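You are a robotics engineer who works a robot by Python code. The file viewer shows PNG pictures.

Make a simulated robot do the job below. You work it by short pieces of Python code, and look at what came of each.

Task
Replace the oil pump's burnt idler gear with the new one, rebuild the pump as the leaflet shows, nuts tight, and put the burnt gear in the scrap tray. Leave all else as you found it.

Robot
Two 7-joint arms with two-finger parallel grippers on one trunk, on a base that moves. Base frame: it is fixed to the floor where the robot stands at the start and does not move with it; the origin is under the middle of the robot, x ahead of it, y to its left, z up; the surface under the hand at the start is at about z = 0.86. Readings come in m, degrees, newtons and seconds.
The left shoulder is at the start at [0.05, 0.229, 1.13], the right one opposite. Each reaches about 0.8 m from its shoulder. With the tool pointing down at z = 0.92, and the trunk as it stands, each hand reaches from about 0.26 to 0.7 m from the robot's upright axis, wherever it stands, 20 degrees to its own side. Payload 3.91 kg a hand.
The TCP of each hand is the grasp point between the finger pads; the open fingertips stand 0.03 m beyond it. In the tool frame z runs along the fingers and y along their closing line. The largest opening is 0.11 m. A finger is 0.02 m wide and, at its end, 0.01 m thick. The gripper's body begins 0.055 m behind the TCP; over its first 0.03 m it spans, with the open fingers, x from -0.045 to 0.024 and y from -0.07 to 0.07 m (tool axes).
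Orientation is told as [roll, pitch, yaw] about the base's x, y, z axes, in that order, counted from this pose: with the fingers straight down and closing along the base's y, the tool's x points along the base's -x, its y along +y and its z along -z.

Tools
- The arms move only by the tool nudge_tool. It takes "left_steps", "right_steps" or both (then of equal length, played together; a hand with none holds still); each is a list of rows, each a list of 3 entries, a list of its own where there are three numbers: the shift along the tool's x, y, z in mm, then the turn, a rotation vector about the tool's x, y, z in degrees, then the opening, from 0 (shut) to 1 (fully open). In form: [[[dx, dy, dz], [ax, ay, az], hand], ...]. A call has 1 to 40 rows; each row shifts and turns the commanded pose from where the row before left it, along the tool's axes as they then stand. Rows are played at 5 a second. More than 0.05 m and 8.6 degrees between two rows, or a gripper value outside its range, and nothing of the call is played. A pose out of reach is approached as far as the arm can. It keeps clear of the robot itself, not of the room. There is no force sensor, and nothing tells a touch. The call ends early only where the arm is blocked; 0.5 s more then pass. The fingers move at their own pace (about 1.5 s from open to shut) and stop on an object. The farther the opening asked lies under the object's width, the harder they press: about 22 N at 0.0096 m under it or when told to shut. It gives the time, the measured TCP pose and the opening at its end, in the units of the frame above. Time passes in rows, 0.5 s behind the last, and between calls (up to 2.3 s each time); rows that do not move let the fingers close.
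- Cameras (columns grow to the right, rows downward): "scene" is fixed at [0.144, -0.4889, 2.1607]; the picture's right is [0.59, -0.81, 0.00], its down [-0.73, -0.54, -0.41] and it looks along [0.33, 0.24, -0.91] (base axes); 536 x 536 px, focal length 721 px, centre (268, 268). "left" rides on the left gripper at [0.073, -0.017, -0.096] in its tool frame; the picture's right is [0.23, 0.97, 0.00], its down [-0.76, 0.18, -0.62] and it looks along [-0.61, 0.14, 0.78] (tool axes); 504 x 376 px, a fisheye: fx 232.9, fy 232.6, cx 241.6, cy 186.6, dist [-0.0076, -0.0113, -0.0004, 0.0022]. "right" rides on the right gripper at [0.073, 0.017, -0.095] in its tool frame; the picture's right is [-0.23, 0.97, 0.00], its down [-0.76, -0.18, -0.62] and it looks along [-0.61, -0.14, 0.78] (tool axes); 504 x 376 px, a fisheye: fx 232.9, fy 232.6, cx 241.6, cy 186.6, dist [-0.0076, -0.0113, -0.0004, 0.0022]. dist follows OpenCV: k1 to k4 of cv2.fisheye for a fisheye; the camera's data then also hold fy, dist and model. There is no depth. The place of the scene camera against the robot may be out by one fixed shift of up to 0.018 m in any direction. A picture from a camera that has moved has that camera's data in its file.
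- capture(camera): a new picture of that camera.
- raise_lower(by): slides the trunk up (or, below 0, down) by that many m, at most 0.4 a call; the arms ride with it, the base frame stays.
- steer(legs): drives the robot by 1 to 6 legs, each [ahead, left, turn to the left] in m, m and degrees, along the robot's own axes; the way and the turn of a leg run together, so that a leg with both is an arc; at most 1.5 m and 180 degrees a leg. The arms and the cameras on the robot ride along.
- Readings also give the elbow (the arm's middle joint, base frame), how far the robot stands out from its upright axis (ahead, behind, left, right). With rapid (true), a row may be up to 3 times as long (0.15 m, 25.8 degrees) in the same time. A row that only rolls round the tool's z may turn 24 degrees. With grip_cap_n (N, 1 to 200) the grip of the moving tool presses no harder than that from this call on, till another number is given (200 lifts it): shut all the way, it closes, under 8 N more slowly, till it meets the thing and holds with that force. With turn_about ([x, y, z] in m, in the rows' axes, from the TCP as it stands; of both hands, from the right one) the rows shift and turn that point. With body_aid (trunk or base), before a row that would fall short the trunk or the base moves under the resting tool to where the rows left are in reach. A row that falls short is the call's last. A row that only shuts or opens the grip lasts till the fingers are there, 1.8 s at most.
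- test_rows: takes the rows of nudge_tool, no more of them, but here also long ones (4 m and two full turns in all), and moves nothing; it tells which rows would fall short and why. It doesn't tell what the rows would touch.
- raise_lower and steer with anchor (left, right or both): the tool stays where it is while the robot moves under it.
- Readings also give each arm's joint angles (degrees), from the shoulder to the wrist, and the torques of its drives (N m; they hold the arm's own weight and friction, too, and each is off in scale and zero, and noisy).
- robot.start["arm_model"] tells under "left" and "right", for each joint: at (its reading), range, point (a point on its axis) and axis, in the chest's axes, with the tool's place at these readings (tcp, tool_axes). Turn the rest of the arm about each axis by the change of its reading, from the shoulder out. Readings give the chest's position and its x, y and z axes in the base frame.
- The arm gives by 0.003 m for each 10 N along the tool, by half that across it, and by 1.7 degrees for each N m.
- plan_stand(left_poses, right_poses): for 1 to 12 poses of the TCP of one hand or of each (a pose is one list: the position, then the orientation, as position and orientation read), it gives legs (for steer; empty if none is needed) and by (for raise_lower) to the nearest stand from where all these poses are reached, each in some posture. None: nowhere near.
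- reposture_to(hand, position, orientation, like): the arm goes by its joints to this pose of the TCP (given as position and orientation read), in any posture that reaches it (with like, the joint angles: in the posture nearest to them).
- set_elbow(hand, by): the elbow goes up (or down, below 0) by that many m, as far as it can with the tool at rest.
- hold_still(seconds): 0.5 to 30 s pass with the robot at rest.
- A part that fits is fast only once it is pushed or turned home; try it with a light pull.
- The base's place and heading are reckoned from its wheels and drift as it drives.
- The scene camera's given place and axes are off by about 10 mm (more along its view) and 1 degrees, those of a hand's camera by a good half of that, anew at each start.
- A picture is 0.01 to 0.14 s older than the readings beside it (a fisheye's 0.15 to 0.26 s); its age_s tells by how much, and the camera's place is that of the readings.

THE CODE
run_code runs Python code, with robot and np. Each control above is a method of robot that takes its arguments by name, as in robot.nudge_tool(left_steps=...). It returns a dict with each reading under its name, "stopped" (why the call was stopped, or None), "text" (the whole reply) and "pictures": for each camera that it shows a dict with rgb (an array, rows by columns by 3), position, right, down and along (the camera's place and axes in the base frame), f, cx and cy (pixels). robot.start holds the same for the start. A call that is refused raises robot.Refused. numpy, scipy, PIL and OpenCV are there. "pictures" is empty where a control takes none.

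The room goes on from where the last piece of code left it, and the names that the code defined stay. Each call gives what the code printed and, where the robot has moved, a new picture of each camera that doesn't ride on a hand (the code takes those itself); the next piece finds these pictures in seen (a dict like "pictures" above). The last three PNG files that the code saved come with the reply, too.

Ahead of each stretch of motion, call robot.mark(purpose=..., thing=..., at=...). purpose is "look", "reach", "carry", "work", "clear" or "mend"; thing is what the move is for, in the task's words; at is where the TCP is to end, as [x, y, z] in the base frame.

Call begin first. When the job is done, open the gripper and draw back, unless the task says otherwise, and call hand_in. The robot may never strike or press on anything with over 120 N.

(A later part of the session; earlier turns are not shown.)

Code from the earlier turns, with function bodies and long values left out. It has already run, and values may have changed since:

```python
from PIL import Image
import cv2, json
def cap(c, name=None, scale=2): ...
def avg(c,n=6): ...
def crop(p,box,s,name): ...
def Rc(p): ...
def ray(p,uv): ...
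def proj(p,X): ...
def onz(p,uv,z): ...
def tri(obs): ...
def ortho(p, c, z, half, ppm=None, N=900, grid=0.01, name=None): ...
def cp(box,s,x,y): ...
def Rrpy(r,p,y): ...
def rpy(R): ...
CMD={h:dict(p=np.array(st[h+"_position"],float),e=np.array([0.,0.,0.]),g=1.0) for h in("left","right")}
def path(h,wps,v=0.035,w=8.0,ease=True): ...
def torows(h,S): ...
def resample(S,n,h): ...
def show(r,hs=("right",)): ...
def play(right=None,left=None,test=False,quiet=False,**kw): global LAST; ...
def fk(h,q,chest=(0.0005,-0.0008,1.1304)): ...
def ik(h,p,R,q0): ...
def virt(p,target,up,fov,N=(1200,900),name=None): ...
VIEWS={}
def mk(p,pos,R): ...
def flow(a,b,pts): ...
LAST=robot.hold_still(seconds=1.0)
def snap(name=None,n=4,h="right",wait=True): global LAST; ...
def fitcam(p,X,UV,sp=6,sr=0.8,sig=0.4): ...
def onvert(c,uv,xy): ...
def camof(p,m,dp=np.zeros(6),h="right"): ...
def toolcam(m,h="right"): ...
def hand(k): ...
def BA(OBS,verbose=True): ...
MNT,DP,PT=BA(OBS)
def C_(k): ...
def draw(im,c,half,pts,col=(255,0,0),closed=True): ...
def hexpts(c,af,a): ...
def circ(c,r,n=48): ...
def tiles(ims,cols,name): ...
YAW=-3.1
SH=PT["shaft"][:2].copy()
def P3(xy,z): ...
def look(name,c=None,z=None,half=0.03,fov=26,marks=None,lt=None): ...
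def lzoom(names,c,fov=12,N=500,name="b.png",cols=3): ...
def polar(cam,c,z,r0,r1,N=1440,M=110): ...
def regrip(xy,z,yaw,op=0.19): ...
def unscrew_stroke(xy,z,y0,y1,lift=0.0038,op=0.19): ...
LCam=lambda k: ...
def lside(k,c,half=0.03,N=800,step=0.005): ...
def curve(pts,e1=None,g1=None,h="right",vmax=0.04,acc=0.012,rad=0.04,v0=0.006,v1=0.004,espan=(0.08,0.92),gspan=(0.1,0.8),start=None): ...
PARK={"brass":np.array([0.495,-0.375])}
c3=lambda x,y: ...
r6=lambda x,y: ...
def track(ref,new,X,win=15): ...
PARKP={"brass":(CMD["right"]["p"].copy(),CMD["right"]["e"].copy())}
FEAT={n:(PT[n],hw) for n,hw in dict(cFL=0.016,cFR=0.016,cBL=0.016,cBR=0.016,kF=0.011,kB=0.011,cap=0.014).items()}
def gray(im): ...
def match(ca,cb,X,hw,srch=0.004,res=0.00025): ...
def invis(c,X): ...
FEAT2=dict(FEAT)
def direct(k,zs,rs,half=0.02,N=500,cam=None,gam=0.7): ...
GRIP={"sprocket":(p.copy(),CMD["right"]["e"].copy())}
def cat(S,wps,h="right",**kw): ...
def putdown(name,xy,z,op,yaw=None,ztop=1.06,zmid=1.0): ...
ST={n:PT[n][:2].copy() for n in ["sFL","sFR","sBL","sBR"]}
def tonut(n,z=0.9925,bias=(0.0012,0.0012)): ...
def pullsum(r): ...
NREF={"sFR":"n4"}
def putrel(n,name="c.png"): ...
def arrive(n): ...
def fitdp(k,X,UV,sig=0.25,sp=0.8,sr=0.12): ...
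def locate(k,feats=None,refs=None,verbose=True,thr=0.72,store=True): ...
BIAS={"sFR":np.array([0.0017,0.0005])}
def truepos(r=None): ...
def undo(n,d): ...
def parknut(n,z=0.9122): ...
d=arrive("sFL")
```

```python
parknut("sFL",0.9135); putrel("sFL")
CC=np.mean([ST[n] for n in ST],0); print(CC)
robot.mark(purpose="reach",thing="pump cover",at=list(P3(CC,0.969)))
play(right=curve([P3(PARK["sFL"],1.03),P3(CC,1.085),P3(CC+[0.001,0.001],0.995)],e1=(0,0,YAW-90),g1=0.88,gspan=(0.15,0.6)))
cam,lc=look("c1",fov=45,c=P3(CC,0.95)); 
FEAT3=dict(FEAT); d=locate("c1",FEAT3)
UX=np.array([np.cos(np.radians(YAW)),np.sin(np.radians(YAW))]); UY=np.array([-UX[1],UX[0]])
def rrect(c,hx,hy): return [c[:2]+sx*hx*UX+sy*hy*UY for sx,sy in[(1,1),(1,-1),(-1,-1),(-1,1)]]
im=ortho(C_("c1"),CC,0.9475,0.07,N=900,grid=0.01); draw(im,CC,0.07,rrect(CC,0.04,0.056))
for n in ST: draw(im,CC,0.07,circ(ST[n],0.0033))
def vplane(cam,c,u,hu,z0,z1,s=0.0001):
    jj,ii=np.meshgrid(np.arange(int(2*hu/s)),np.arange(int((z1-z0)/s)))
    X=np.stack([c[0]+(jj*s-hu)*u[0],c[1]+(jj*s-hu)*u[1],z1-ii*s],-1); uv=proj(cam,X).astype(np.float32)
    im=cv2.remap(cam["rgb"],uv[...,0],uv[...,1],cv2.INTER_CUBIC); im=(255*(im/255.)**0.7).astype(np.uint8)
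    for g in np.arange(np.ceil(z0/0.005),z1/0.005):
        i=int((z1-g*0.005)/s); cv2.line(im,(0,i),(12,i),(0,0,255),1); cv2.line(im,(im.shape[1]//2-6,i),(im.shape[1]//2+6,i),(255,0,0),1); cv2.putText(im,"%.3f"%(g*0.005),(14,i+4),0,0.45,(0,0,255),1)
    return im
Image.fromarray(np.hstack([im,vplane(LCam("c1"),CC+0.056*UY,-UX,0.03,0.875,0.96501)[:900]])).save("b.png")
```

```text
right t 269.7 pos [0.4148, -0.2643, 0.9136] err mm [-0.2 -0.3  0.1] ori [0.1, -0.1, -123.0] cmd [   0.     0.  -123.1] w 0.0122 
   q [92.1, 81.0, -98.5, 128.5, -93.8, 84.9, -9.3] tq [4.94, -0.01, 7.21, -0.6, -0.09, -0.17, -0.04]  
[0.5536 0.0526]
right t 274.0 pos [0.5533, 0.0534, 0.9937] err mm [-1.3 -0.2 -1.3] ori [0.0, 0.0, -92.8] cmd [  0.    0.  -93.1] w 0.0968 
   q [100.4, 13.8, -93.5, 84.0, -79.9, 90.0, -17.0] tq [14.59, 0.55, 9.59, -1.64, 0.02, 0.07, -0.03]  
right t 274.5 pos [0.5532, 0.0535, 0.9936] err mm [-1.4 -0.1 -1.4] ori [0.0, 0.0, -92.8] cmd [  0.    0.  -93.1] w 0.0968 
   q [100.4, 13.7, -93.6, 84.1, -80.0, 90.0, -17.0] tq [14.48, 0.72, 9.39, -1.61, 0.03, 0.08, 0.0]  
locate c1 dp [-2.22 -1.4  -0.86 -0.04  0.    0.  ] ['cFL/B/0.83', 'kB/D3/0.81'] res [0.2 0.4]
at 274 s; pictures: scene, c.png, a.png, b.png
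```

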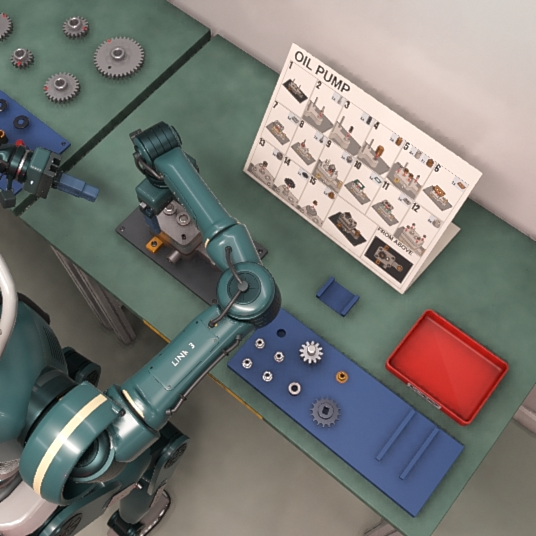

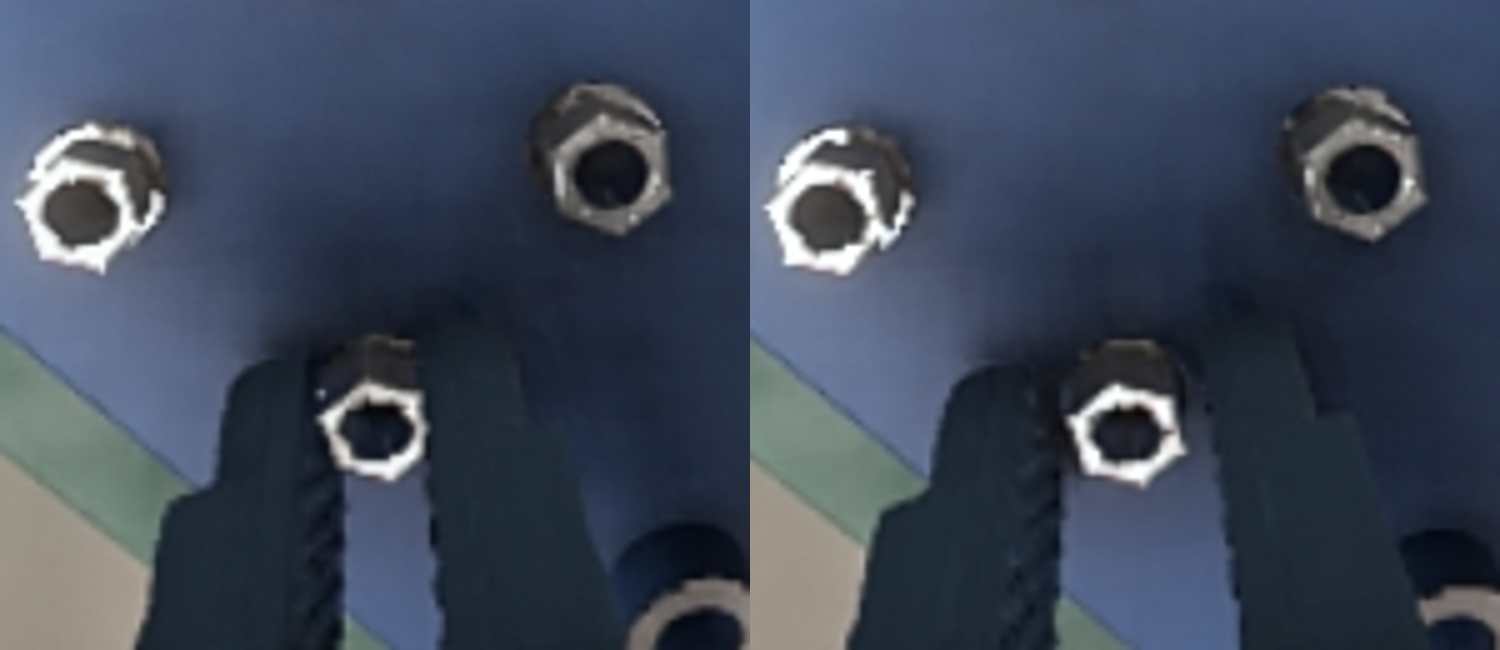

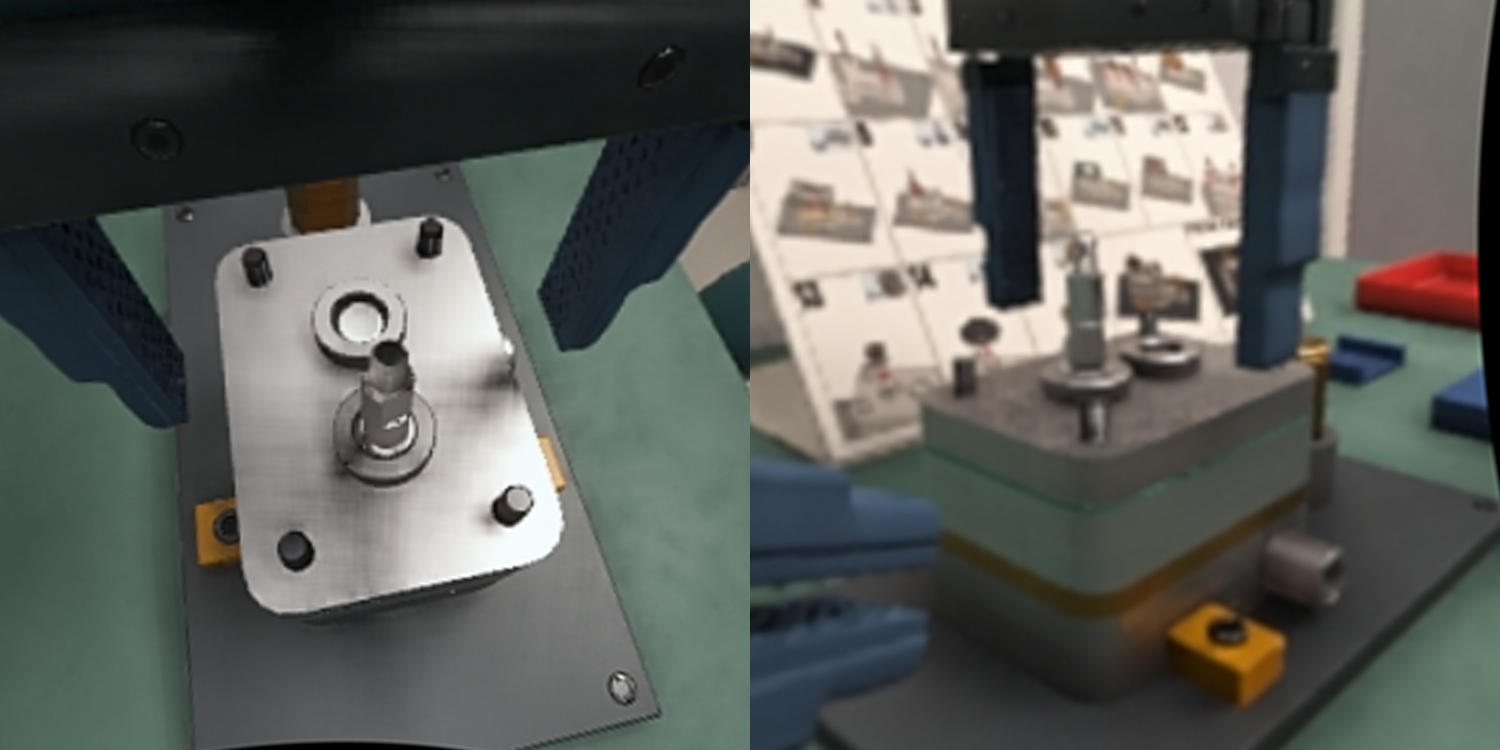

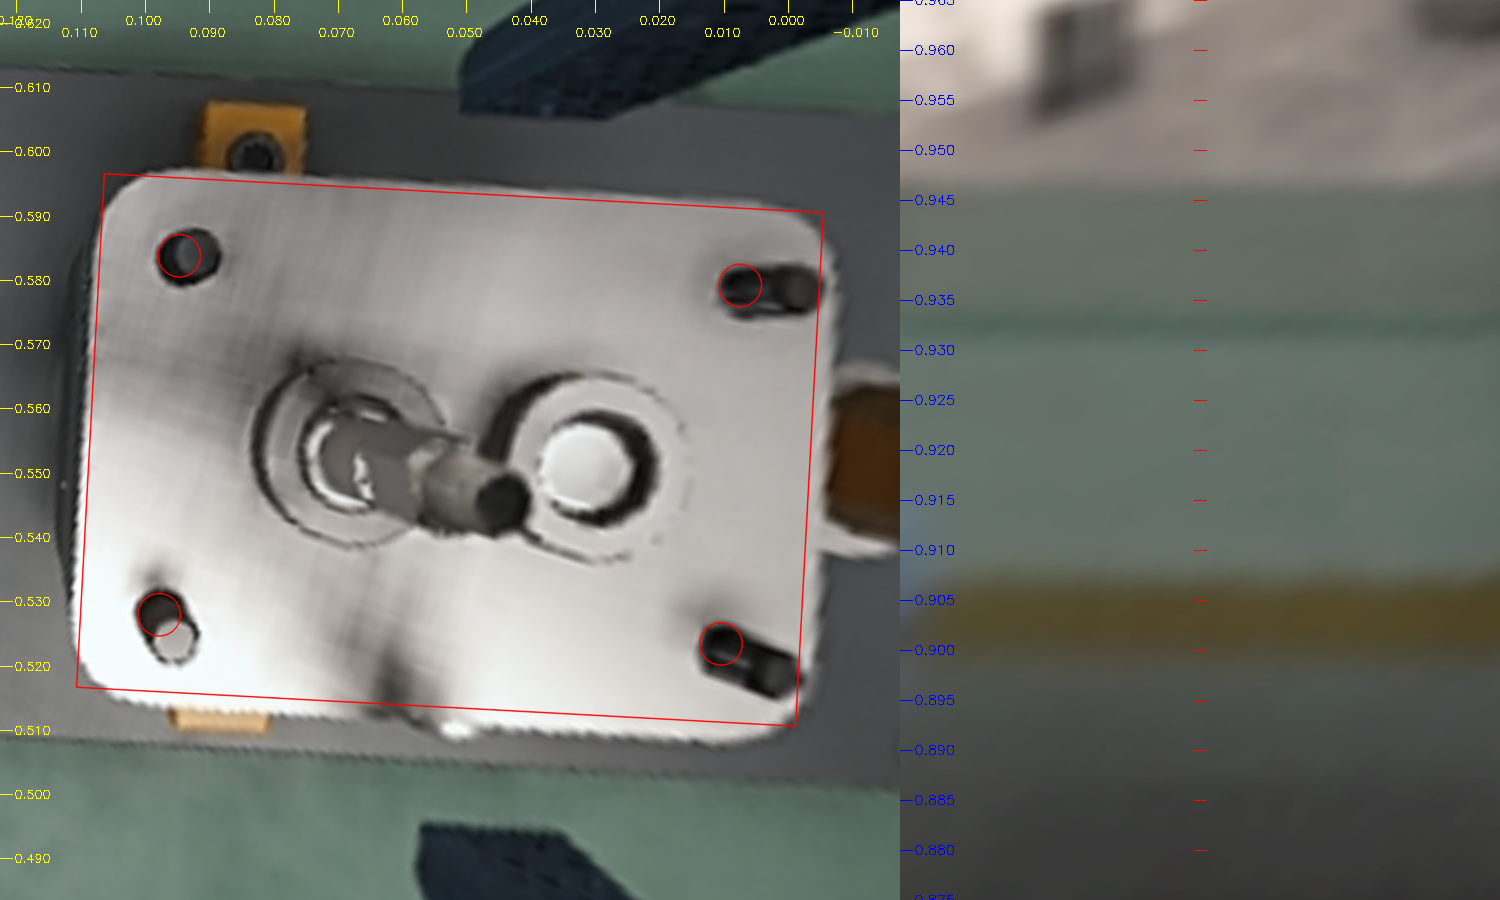

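```python
p=CMD["right"]["p"].copy(); p[0]+=0.0003; p[1]-=0.0005; p[2]=0.9687
play(right=path("right",[(p+[0,0,0.005],None,None,0.008),(p,None,None,0.003)]))
e=truepos()-P3(CC,0.9675); print(e*1000)
W=[(p-e*np.array([0.6,0.6,0.8]),None,None)] if np.abs(e).max()>0.0013 else []
play(right=path("right",W+[(None,None,0.0)]))
cam,lc=look("c2",fov=45,c=P3(CC,0.95)); d=locate("c2",FEAT3)
im=ortho(C_("c2"),CC,0.9475,0.07,N=900,grid=0.01); draw(im,CC,0.07,rrect(CC,0.042,0.058))
Image.fromarray(np.hstack([im,vplane(LCam("c2"),CC-0.045*UX,-UY,0.03,0.895,0.98501)[:900]])).save("b.png")
```

```text
right t 275.7 pos [0.5542, 0.0506, 0.967] err mm [-0.7 -2.5 -1.7] ori [0.0, 0.0, -92.8] cmd [  0.    0.  -93.1] w 0.0968 
   q [98.0, 14.0, -95.1, 84.7, -82.1, 87.6, -16.7] tq [14.5, 0.26, 9.34, -1.46, 0.01, 0.04, 0.01]  
[ 0.5826 -1.9297  0.1   ]
right t 276.9 pos [0.5544, 0.0531, 0.9672] err mm [-0.2 -1.2 -1.4] ori [0.0, 0.0, -92.8] cmd [  0.    0.  -93.1] w 0.0836 
   q [97.9, 13.6, -95.0, 84.5, -82.1, 87.6, -16.7] tq [14.86, 0.32, 9.23, -1.56, 0.05, 0.14, 0.05]  
right t 277.4 pos [0.5544, 0.0531, 0.9672] err mm [-0.2 -1.2 -1.4] ori [0.0, 0.0, -92.7] cmd [  0.    0.  -93.1] w 0.0836 
   q [97.9, 13.6, -95.0, 84.5, -82.1, 87.6, -16.7] tq [14.81, 0.65, 9.22, -1.18, -0.09, 0.09, 0.08]  
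locate c2 dp [-0.46 -0.6  -0.51  0.02  0.01  0.54] ['cFL/B/0.83'] res [0.]
at 277 s; pictures: scene, a.png, b.png
```

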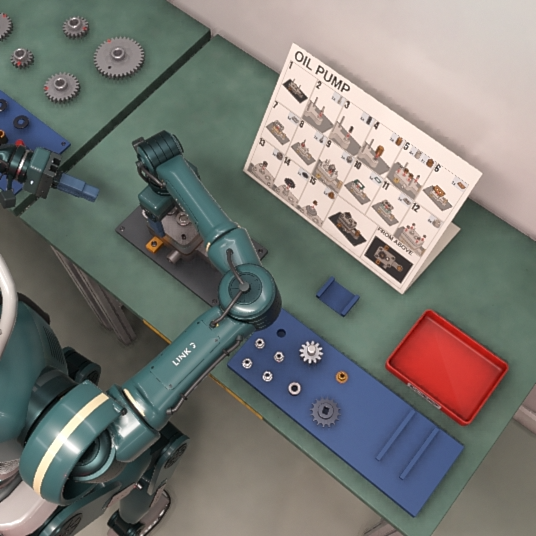

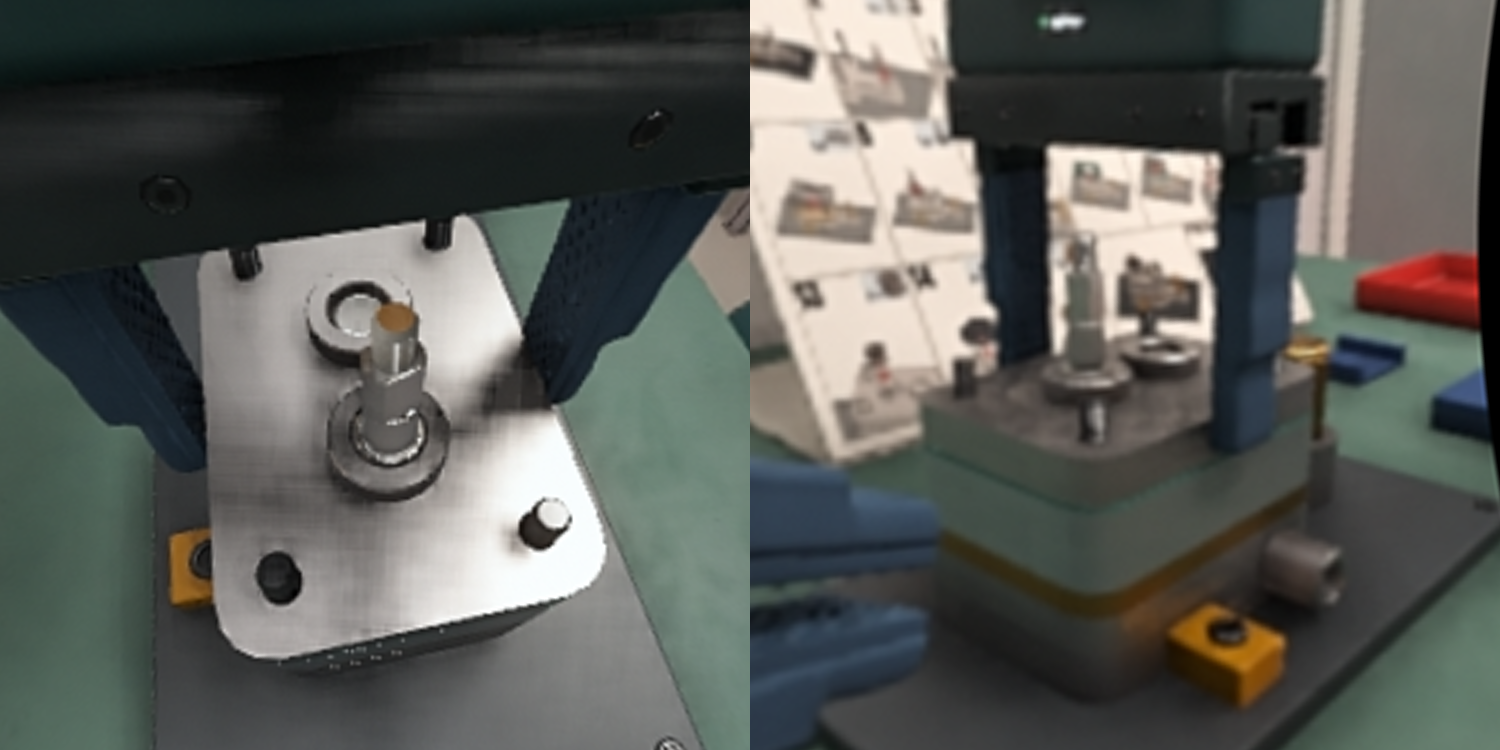

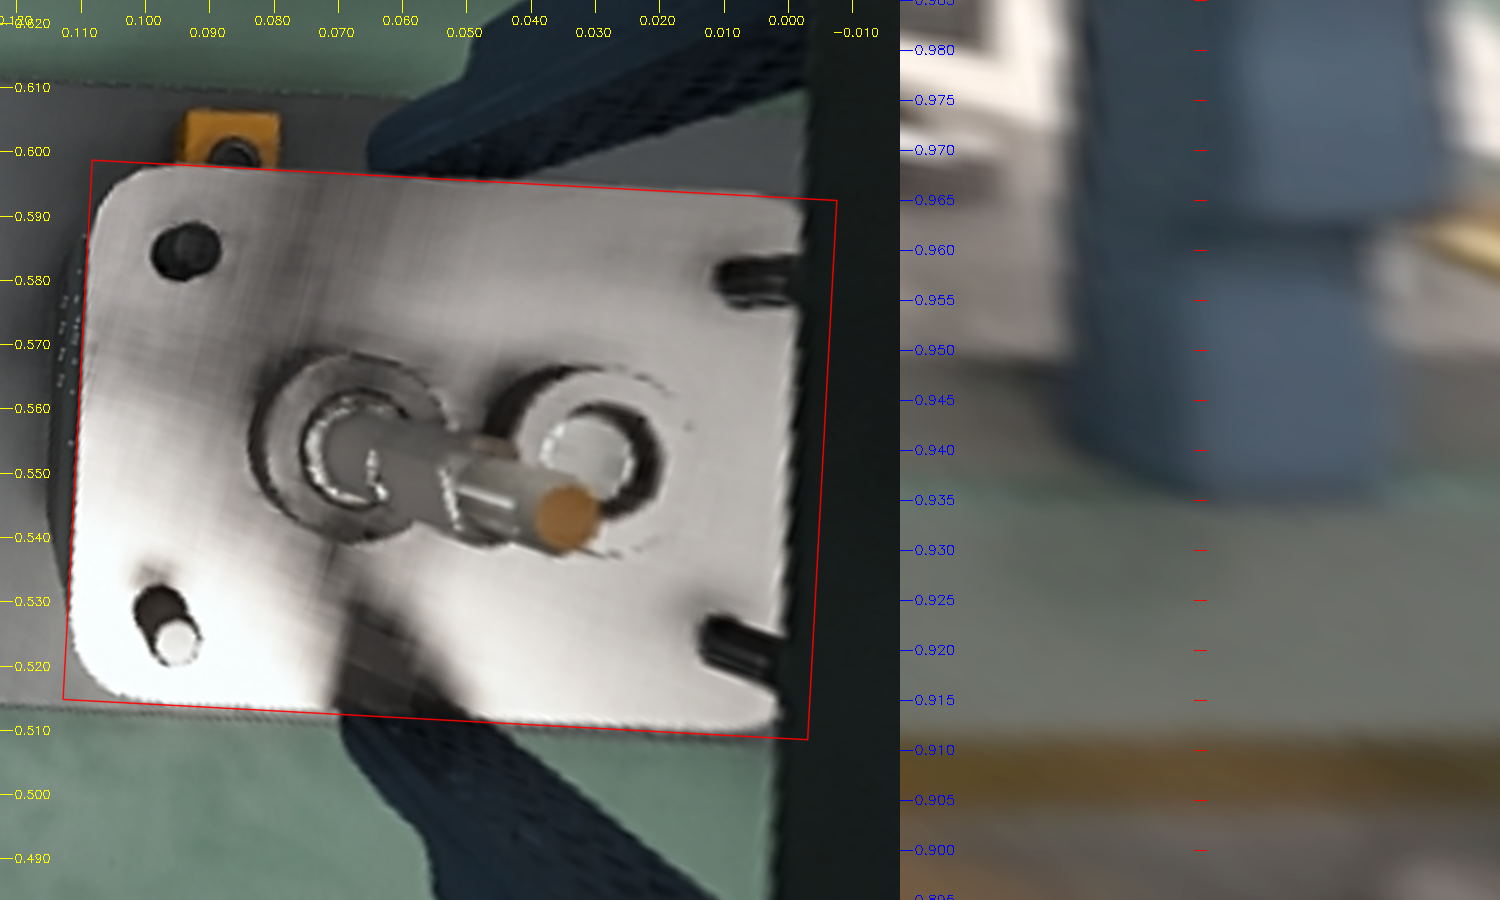

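```python
RIB=np.array([0.4605,-0.5305])
robot.mark(purpose="carry",thing="pump cover",at=list(P3(RIB,0.925)))
p=CMD["right"]["p"].copy(); GRIP["cover"]=(p.copy(),CMD["right"]["e"].copy())
play(right=path("right",[(p+[0,0,0.004],None,None,0.002),(p+[0,0,0.012],None,None,0.003)]))
cam,lc=look("c3",fov=40,c=P3(CC,0.95))
```

```text
right t 278.9 pos [0.5542, 0.053, 0.9769] err mm [-0.4 -1.3 -3.7] ori [0.2, 0.3, -92.9] cmd [  0.    0.  -93.1] w 0.0836 
   q [98.7, 14.0, -94.3, 84.7, -81.4, 88.4, -16.9] tq [16.75, 2.42, 10.63, -1.93, -0.1, 0.7, -0.02]  
right t 279.4 pos [0.5542, 0.053, 0.9771] err mm [-0.4 -1.3 -3.5] ori [0.2, 0.4, -92.9] cmd [  0.    0.  -93.1] w 0.0836 
   q [98.7, 14.0, -94.3, 84.7, -81.4, 88.4, -16.9] tq [16.5, 2.19, 10.41, -2.08, -0.12, 0.81, 0.03]
at 279 s; pictures: scene, a.png
```

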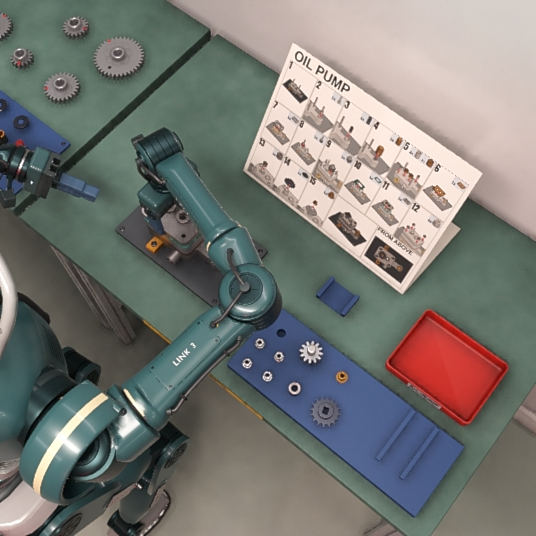

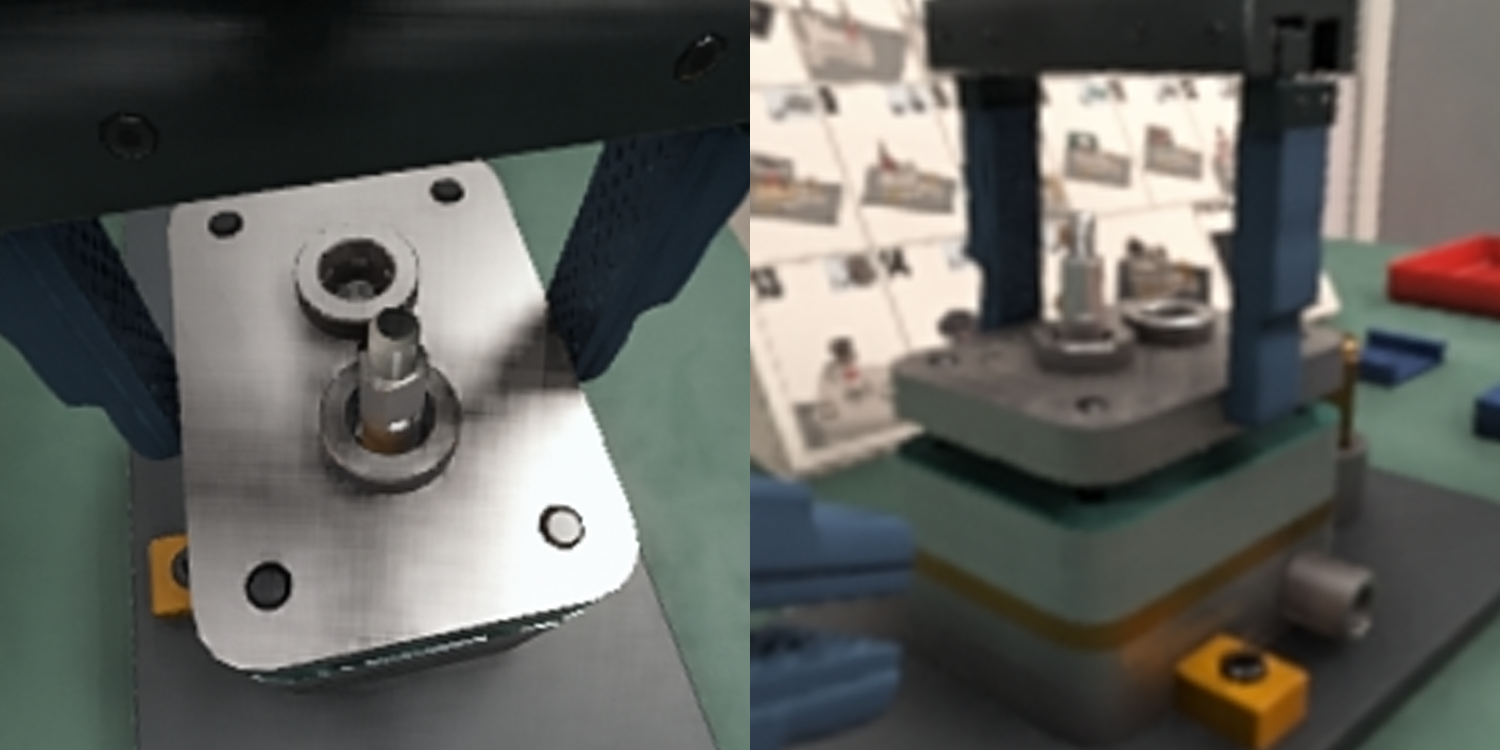

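```python
play(right=path("right",[(p+[0,0,0.028],None,None,0.004),(p+[0,0,0.080],None,None,0.009)]))
cam,lc=look("c4",fov=40,c=P3(CC,0.98)); locate("c4",FEAT3)
```

```text
right t 281.7 pos [0.5547, 0.054, 1.0476] err mm [ 0.1 -0.3 -1. ] ori [0.0, 0.1, -92.8] cmd [  0.    0.  -93.1] w 0.0836 
   q [104.7, 12.6, -90.1, 80.7, -76.4, 95.3, -18.4] tq [16.03, 0.74, 10.88, -2.56, 0.04, 0.14, -0.06]  
right t 282.2 pos [0.5549, 0.054, 1.0472] err mm [ 0.3 -0.3 -1.4] ori [0.0, 0.1, -92.9] cmd [  0.    0.  -93.1] w 0.0836 
   q [104.6, 12.6, -90.1, 80.7, -76.5, 95.3, -18.3] tq [15.39, 1.2, 10.82, -2.11, -0.02, 0.05, 0.01]  
locate c4 dp [ 0.33 -0.32 -0.69  0.09 -0.02  0.35] ['cFL/B/0.85'] res [0.]
at 282 s; pictures: scene, a.png
```

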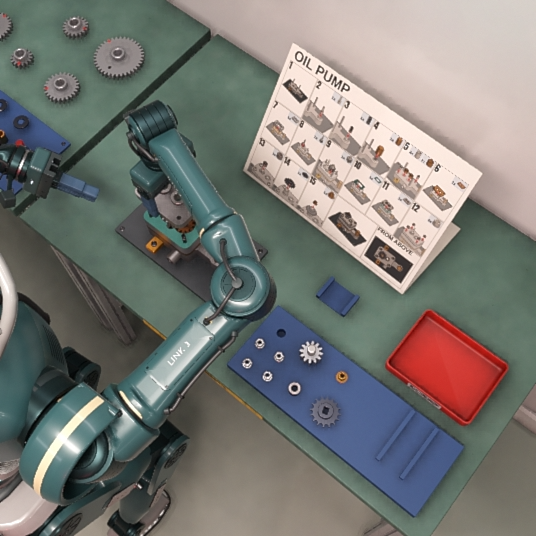

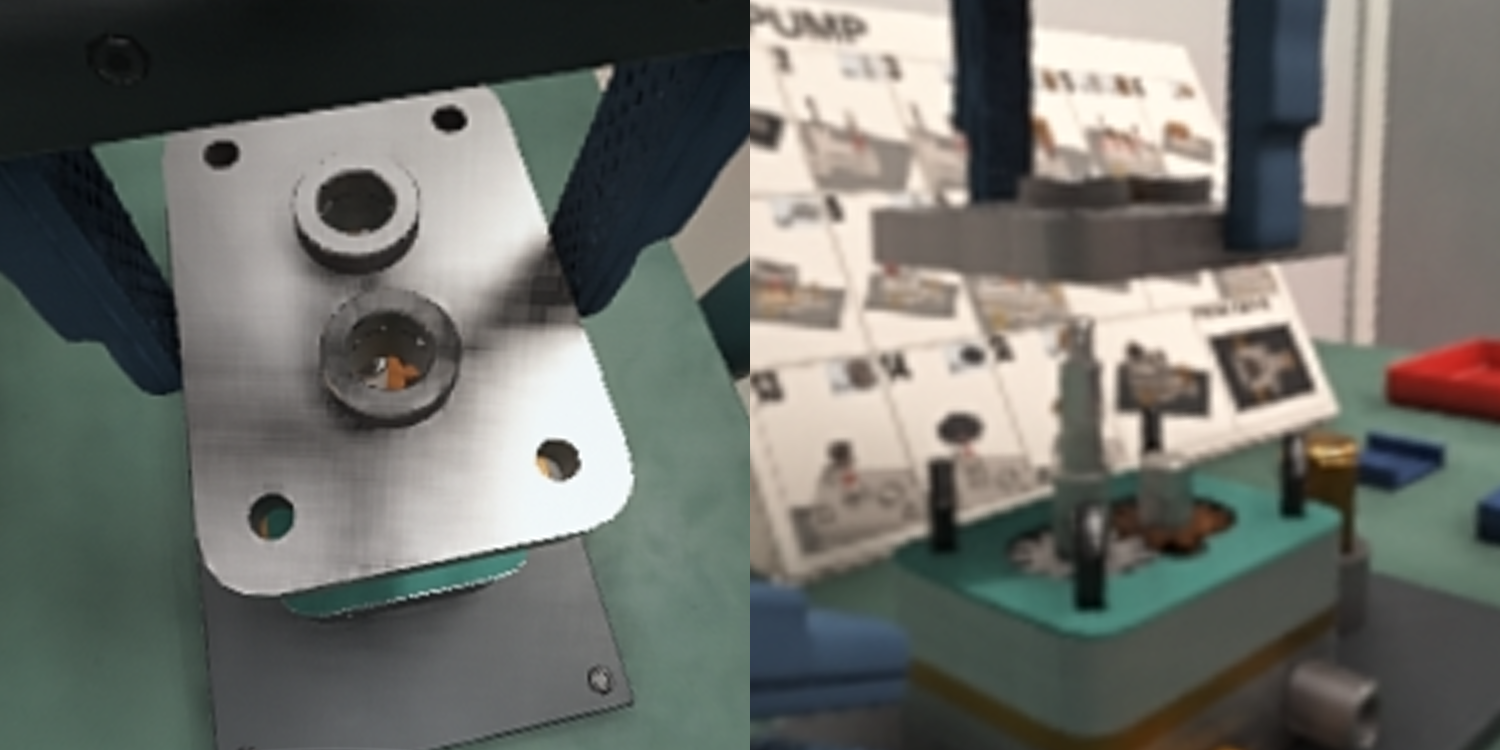

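```python
p=CMD["right"]["p"]
S=curve([P3(p,1.07),P3(RIB,1.02),P3(RIB,0.931)],vmax=0.035,acc=0.008)
play(right=S,test=True); play(right=S)
snap("c5"); print(truepos()); crop(VIEWS["c5"],(0,0,504,260),3,"a.png")
snap("Lc5",6,"left",wait=False); virt(LCam("c5"),P3(CC,0.94),(0,0,1),32,(1100,800),"b.png")
S1=avg("scene",6); crop(S1,(130,170,240,280),8,"c.png")
```

```text
23 every row is in reach
right t 287.2 pos [0.4598, -0.5323, 0.9273] err mm [-0.7 -1.8 -3.7] ori [0.0, 0.1, -92.9] cmd [  0.    0.  -93.1] w 0.0836 
   q [89.0, 87.8, -91.1, 81.1, -89.7, 87.8, -93.8] tq [8.03, 0.5, 11.33, -0.41, 0.07, 0.13, -0.01]  
[ 0.4599 -0.5324  0.9274]
at 288 s; pictures: scene, a.png, b.png, c.png
```

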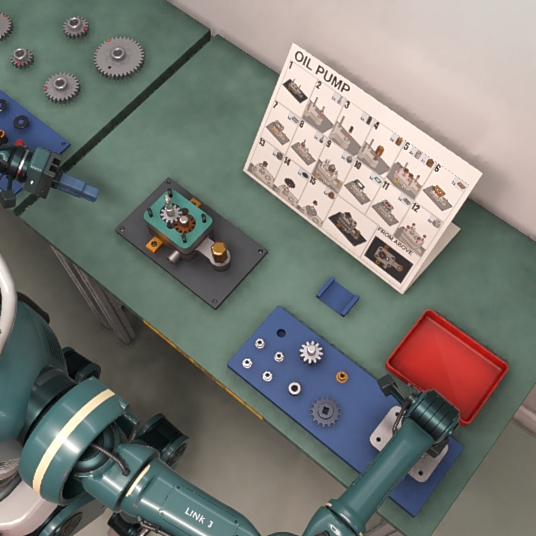

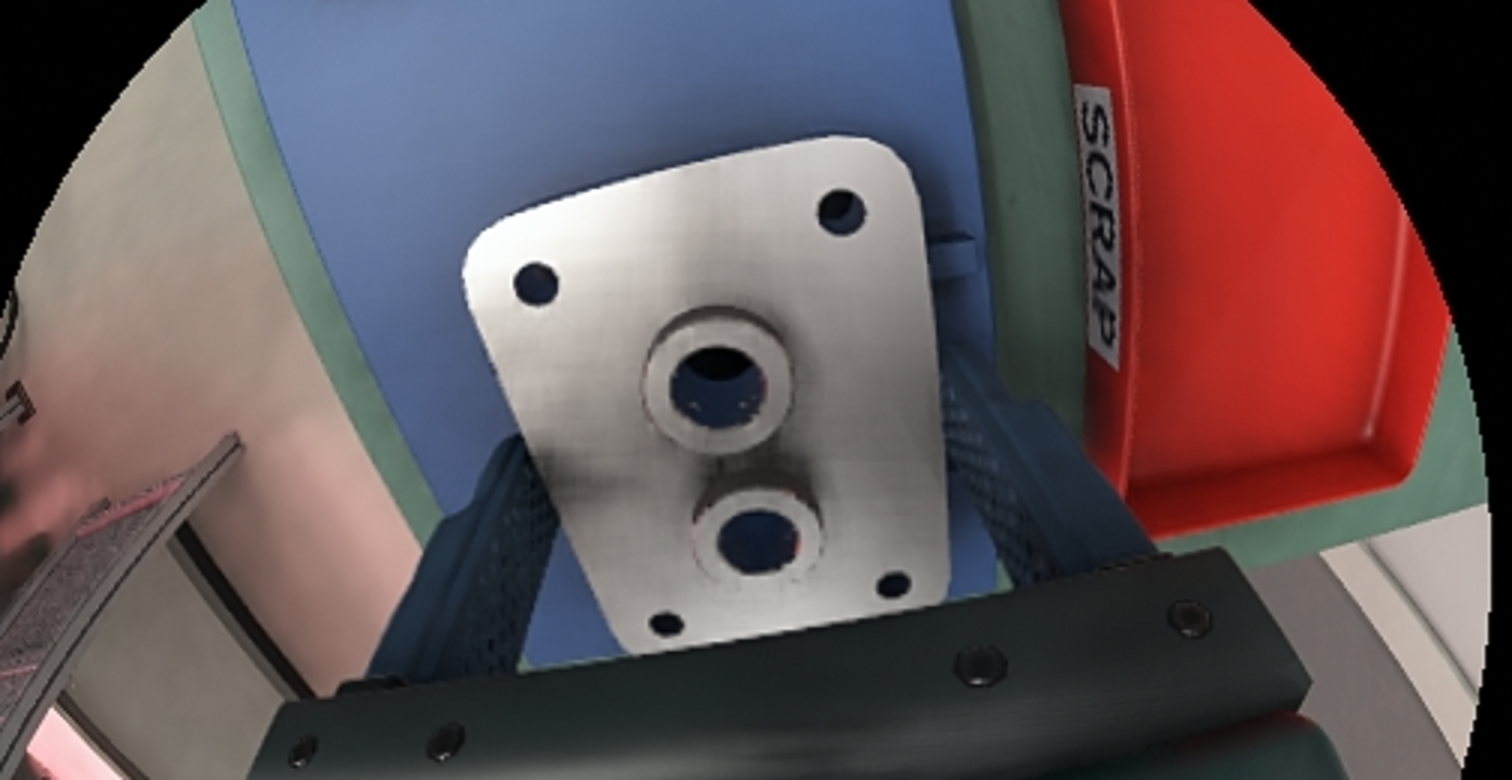

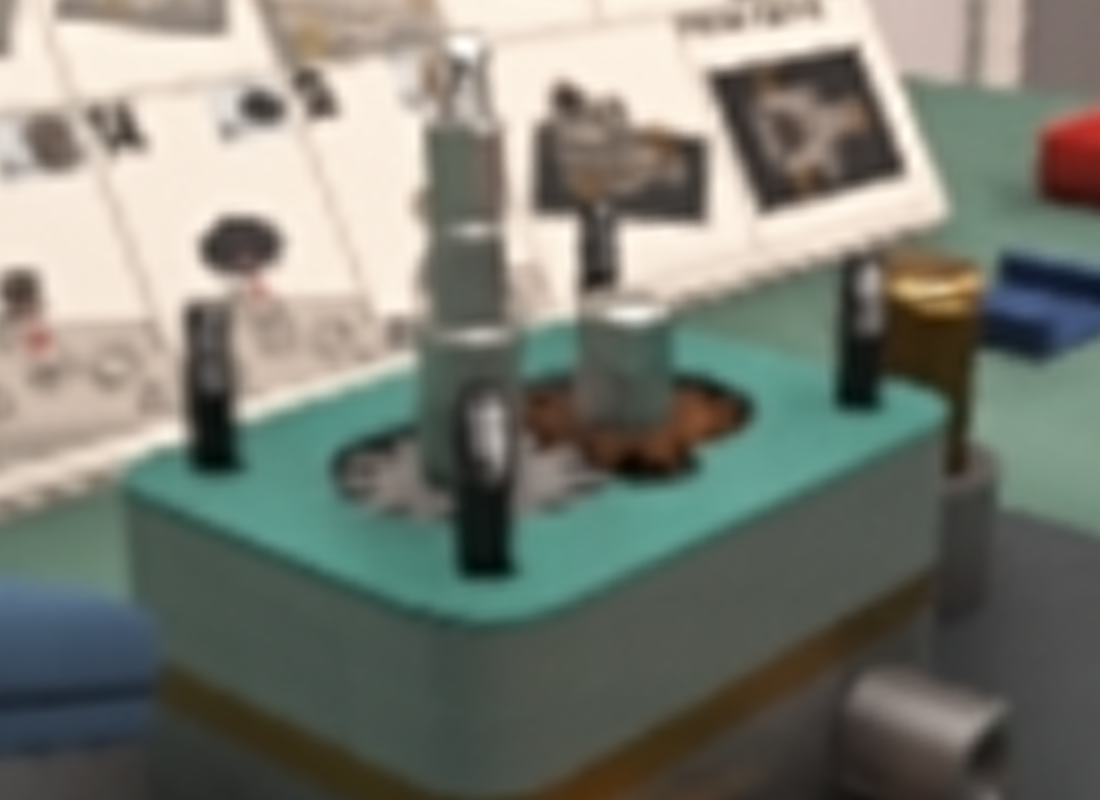

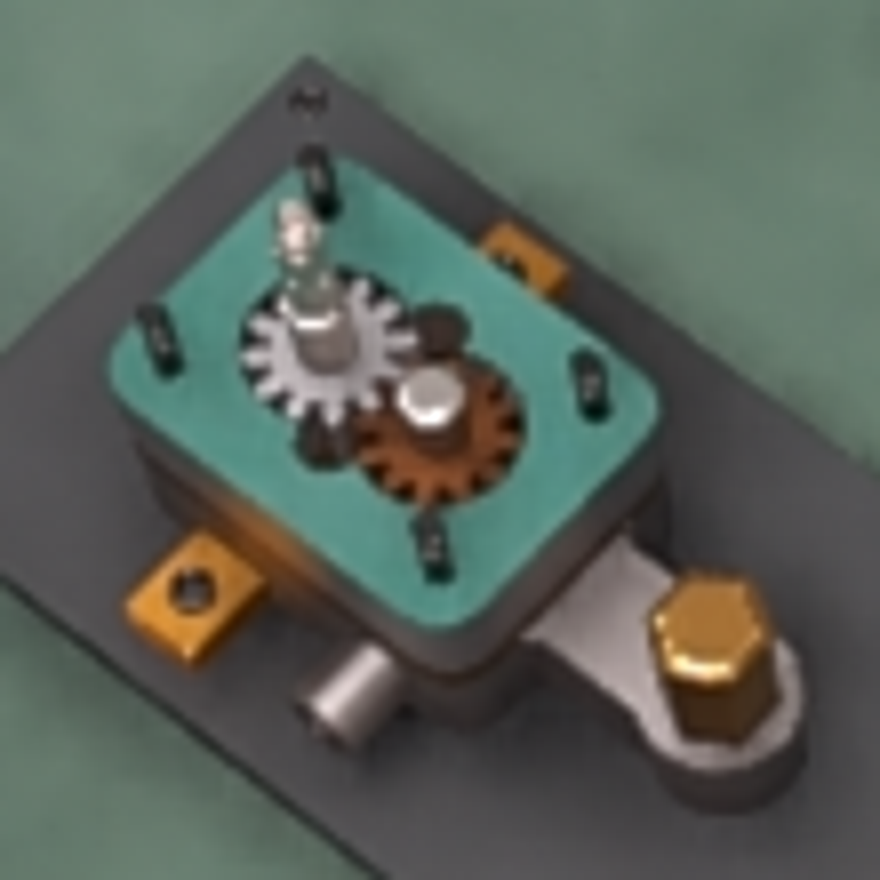

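```python
r=play(right=path("right",[(P3(RIB,0.9245),None,None,0.0025)])); print(truepos(),pullsum(r))
if pullsum(r)>17.0:
    r=play(right=path("right",[(P3(RIB,0.9225),None,None,0.0025)])); print(truepos(),pullsum(r))
```

```text
right t 288.5 pos [0.4594, -0.5317, 0.9221] err mm [-1.1 -1.2 -2.4] ori [0.0, 0.1, -92.9] cmd [  0.    0.  -93.1] w 0.0836 
   q [88.3, 87.6, -91.4, 81.0, -89.6, 86.8, -93.6] tq [7.58, 0.94, 10.63, -0.32, 0.0, 0.01, 0.02]  
[ 0.4594 -0.5316  0.9227] 18.21
right t 288.8 pos [0.4594, -0.5317, 0.9221] err mm [-1.1 -1.2 -0.4] ori [0.0, 0.1, -92.9] cmd [  0.    0.  -93.1] w 0.0836 
   q [88.2, 87.5, -91.4, 80.8, -89.6, 86.7, -93.7] tq [5.59, -0.13, 8.74, -0.64, 0.17, -0.08, -0.04]  
[ 0.4594 -0.5316  0.9227] 14.33
at 289 s; pictures: scene
```

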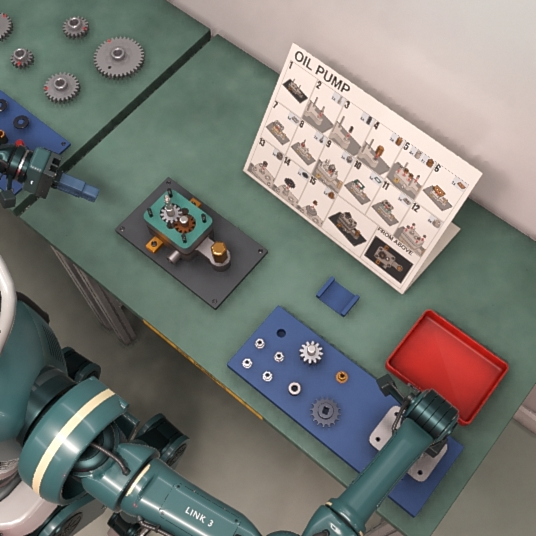

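```python
PARKP["cover"]=(CMD["right"]["p"].copy(),CMD["right"]["e"].copy()); snap("put_cover",3,wait=False)
robot.mark(purpose="clear",thing="pump cover",at=list(P3(RIB,0.98)))
play(right=path("right",[(None,None,0.88)]),quiet=True); snap("rel_cover",3,wait=False)
ID=CC-0.018*UY; print(ID,CC+0.018*UY,PT["idler"])
robot.mark(purpose="reach",thing="burnt idler gear",at=list(P3(ID,0.967)))
play(right=curve([P3(RIB,1.03),P3(ID,1.075),P3(ID+[0.001,0.0012],1.003)],e1=(0,0,YAW-50),g1=0.28,gspan=(0.15,0.7)))
cam,lc=look("i1",fov=36,c=P3(CC,0.94)); d=locate("i1",FEAT3)
im=ortho(C_("i1"),CC,0.932,0.05,N=1000,grid=0.01); draw(im,CC,0.05,circ(ID,0.021)); draw(im,CC,0.05,circ(SH,0.021)); Image.fromarray(im).save("b.png")
tiles(direct("i1",[0.953,0.9575],[0.008,0.004],0.045,750),2,"c.png")
```

```text
[0.5526 0.0347] [0.5546 0.0706] [0.5527 0.0347 0.953 ]
right t 294.0 pos [0.5532, 0.0346, 1.0004] err mm [-0.4 -1.3 -2.6] ori [0.0, 0.2, -53.2] cmd [  0.    0.  -53.1] w 0.0309 
   q [95.1, 17.0, -85.8, 86.4, -85.2, 95.9, -57.0] tq [14.45, 0.7, 9.61, -0.66, 0.01, 0.02, -0.04]  
right t 294.5 pos [0.5532, 0.0346, 1.0003] err mm [-0.4 -1.3 -2.7] ori [0.1, 0.1, -53.2] cmd [  0.    0.  -53.1] w 0.0309 
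   q [95.1, 17.0, -85.8, 86.4, -85.3, 95.8, -57.0] tq [14.14, 0.74, 9.49, -1.03, 0.07, 0.07, -0.03]  
locate i1 dp [-1.6  -1.69 -1.78  0.12  0.01  0.07] ['kF/A/0.75'] res [0.1]
at 294 s; pictures: scene, a.png, b.png, c.png
```

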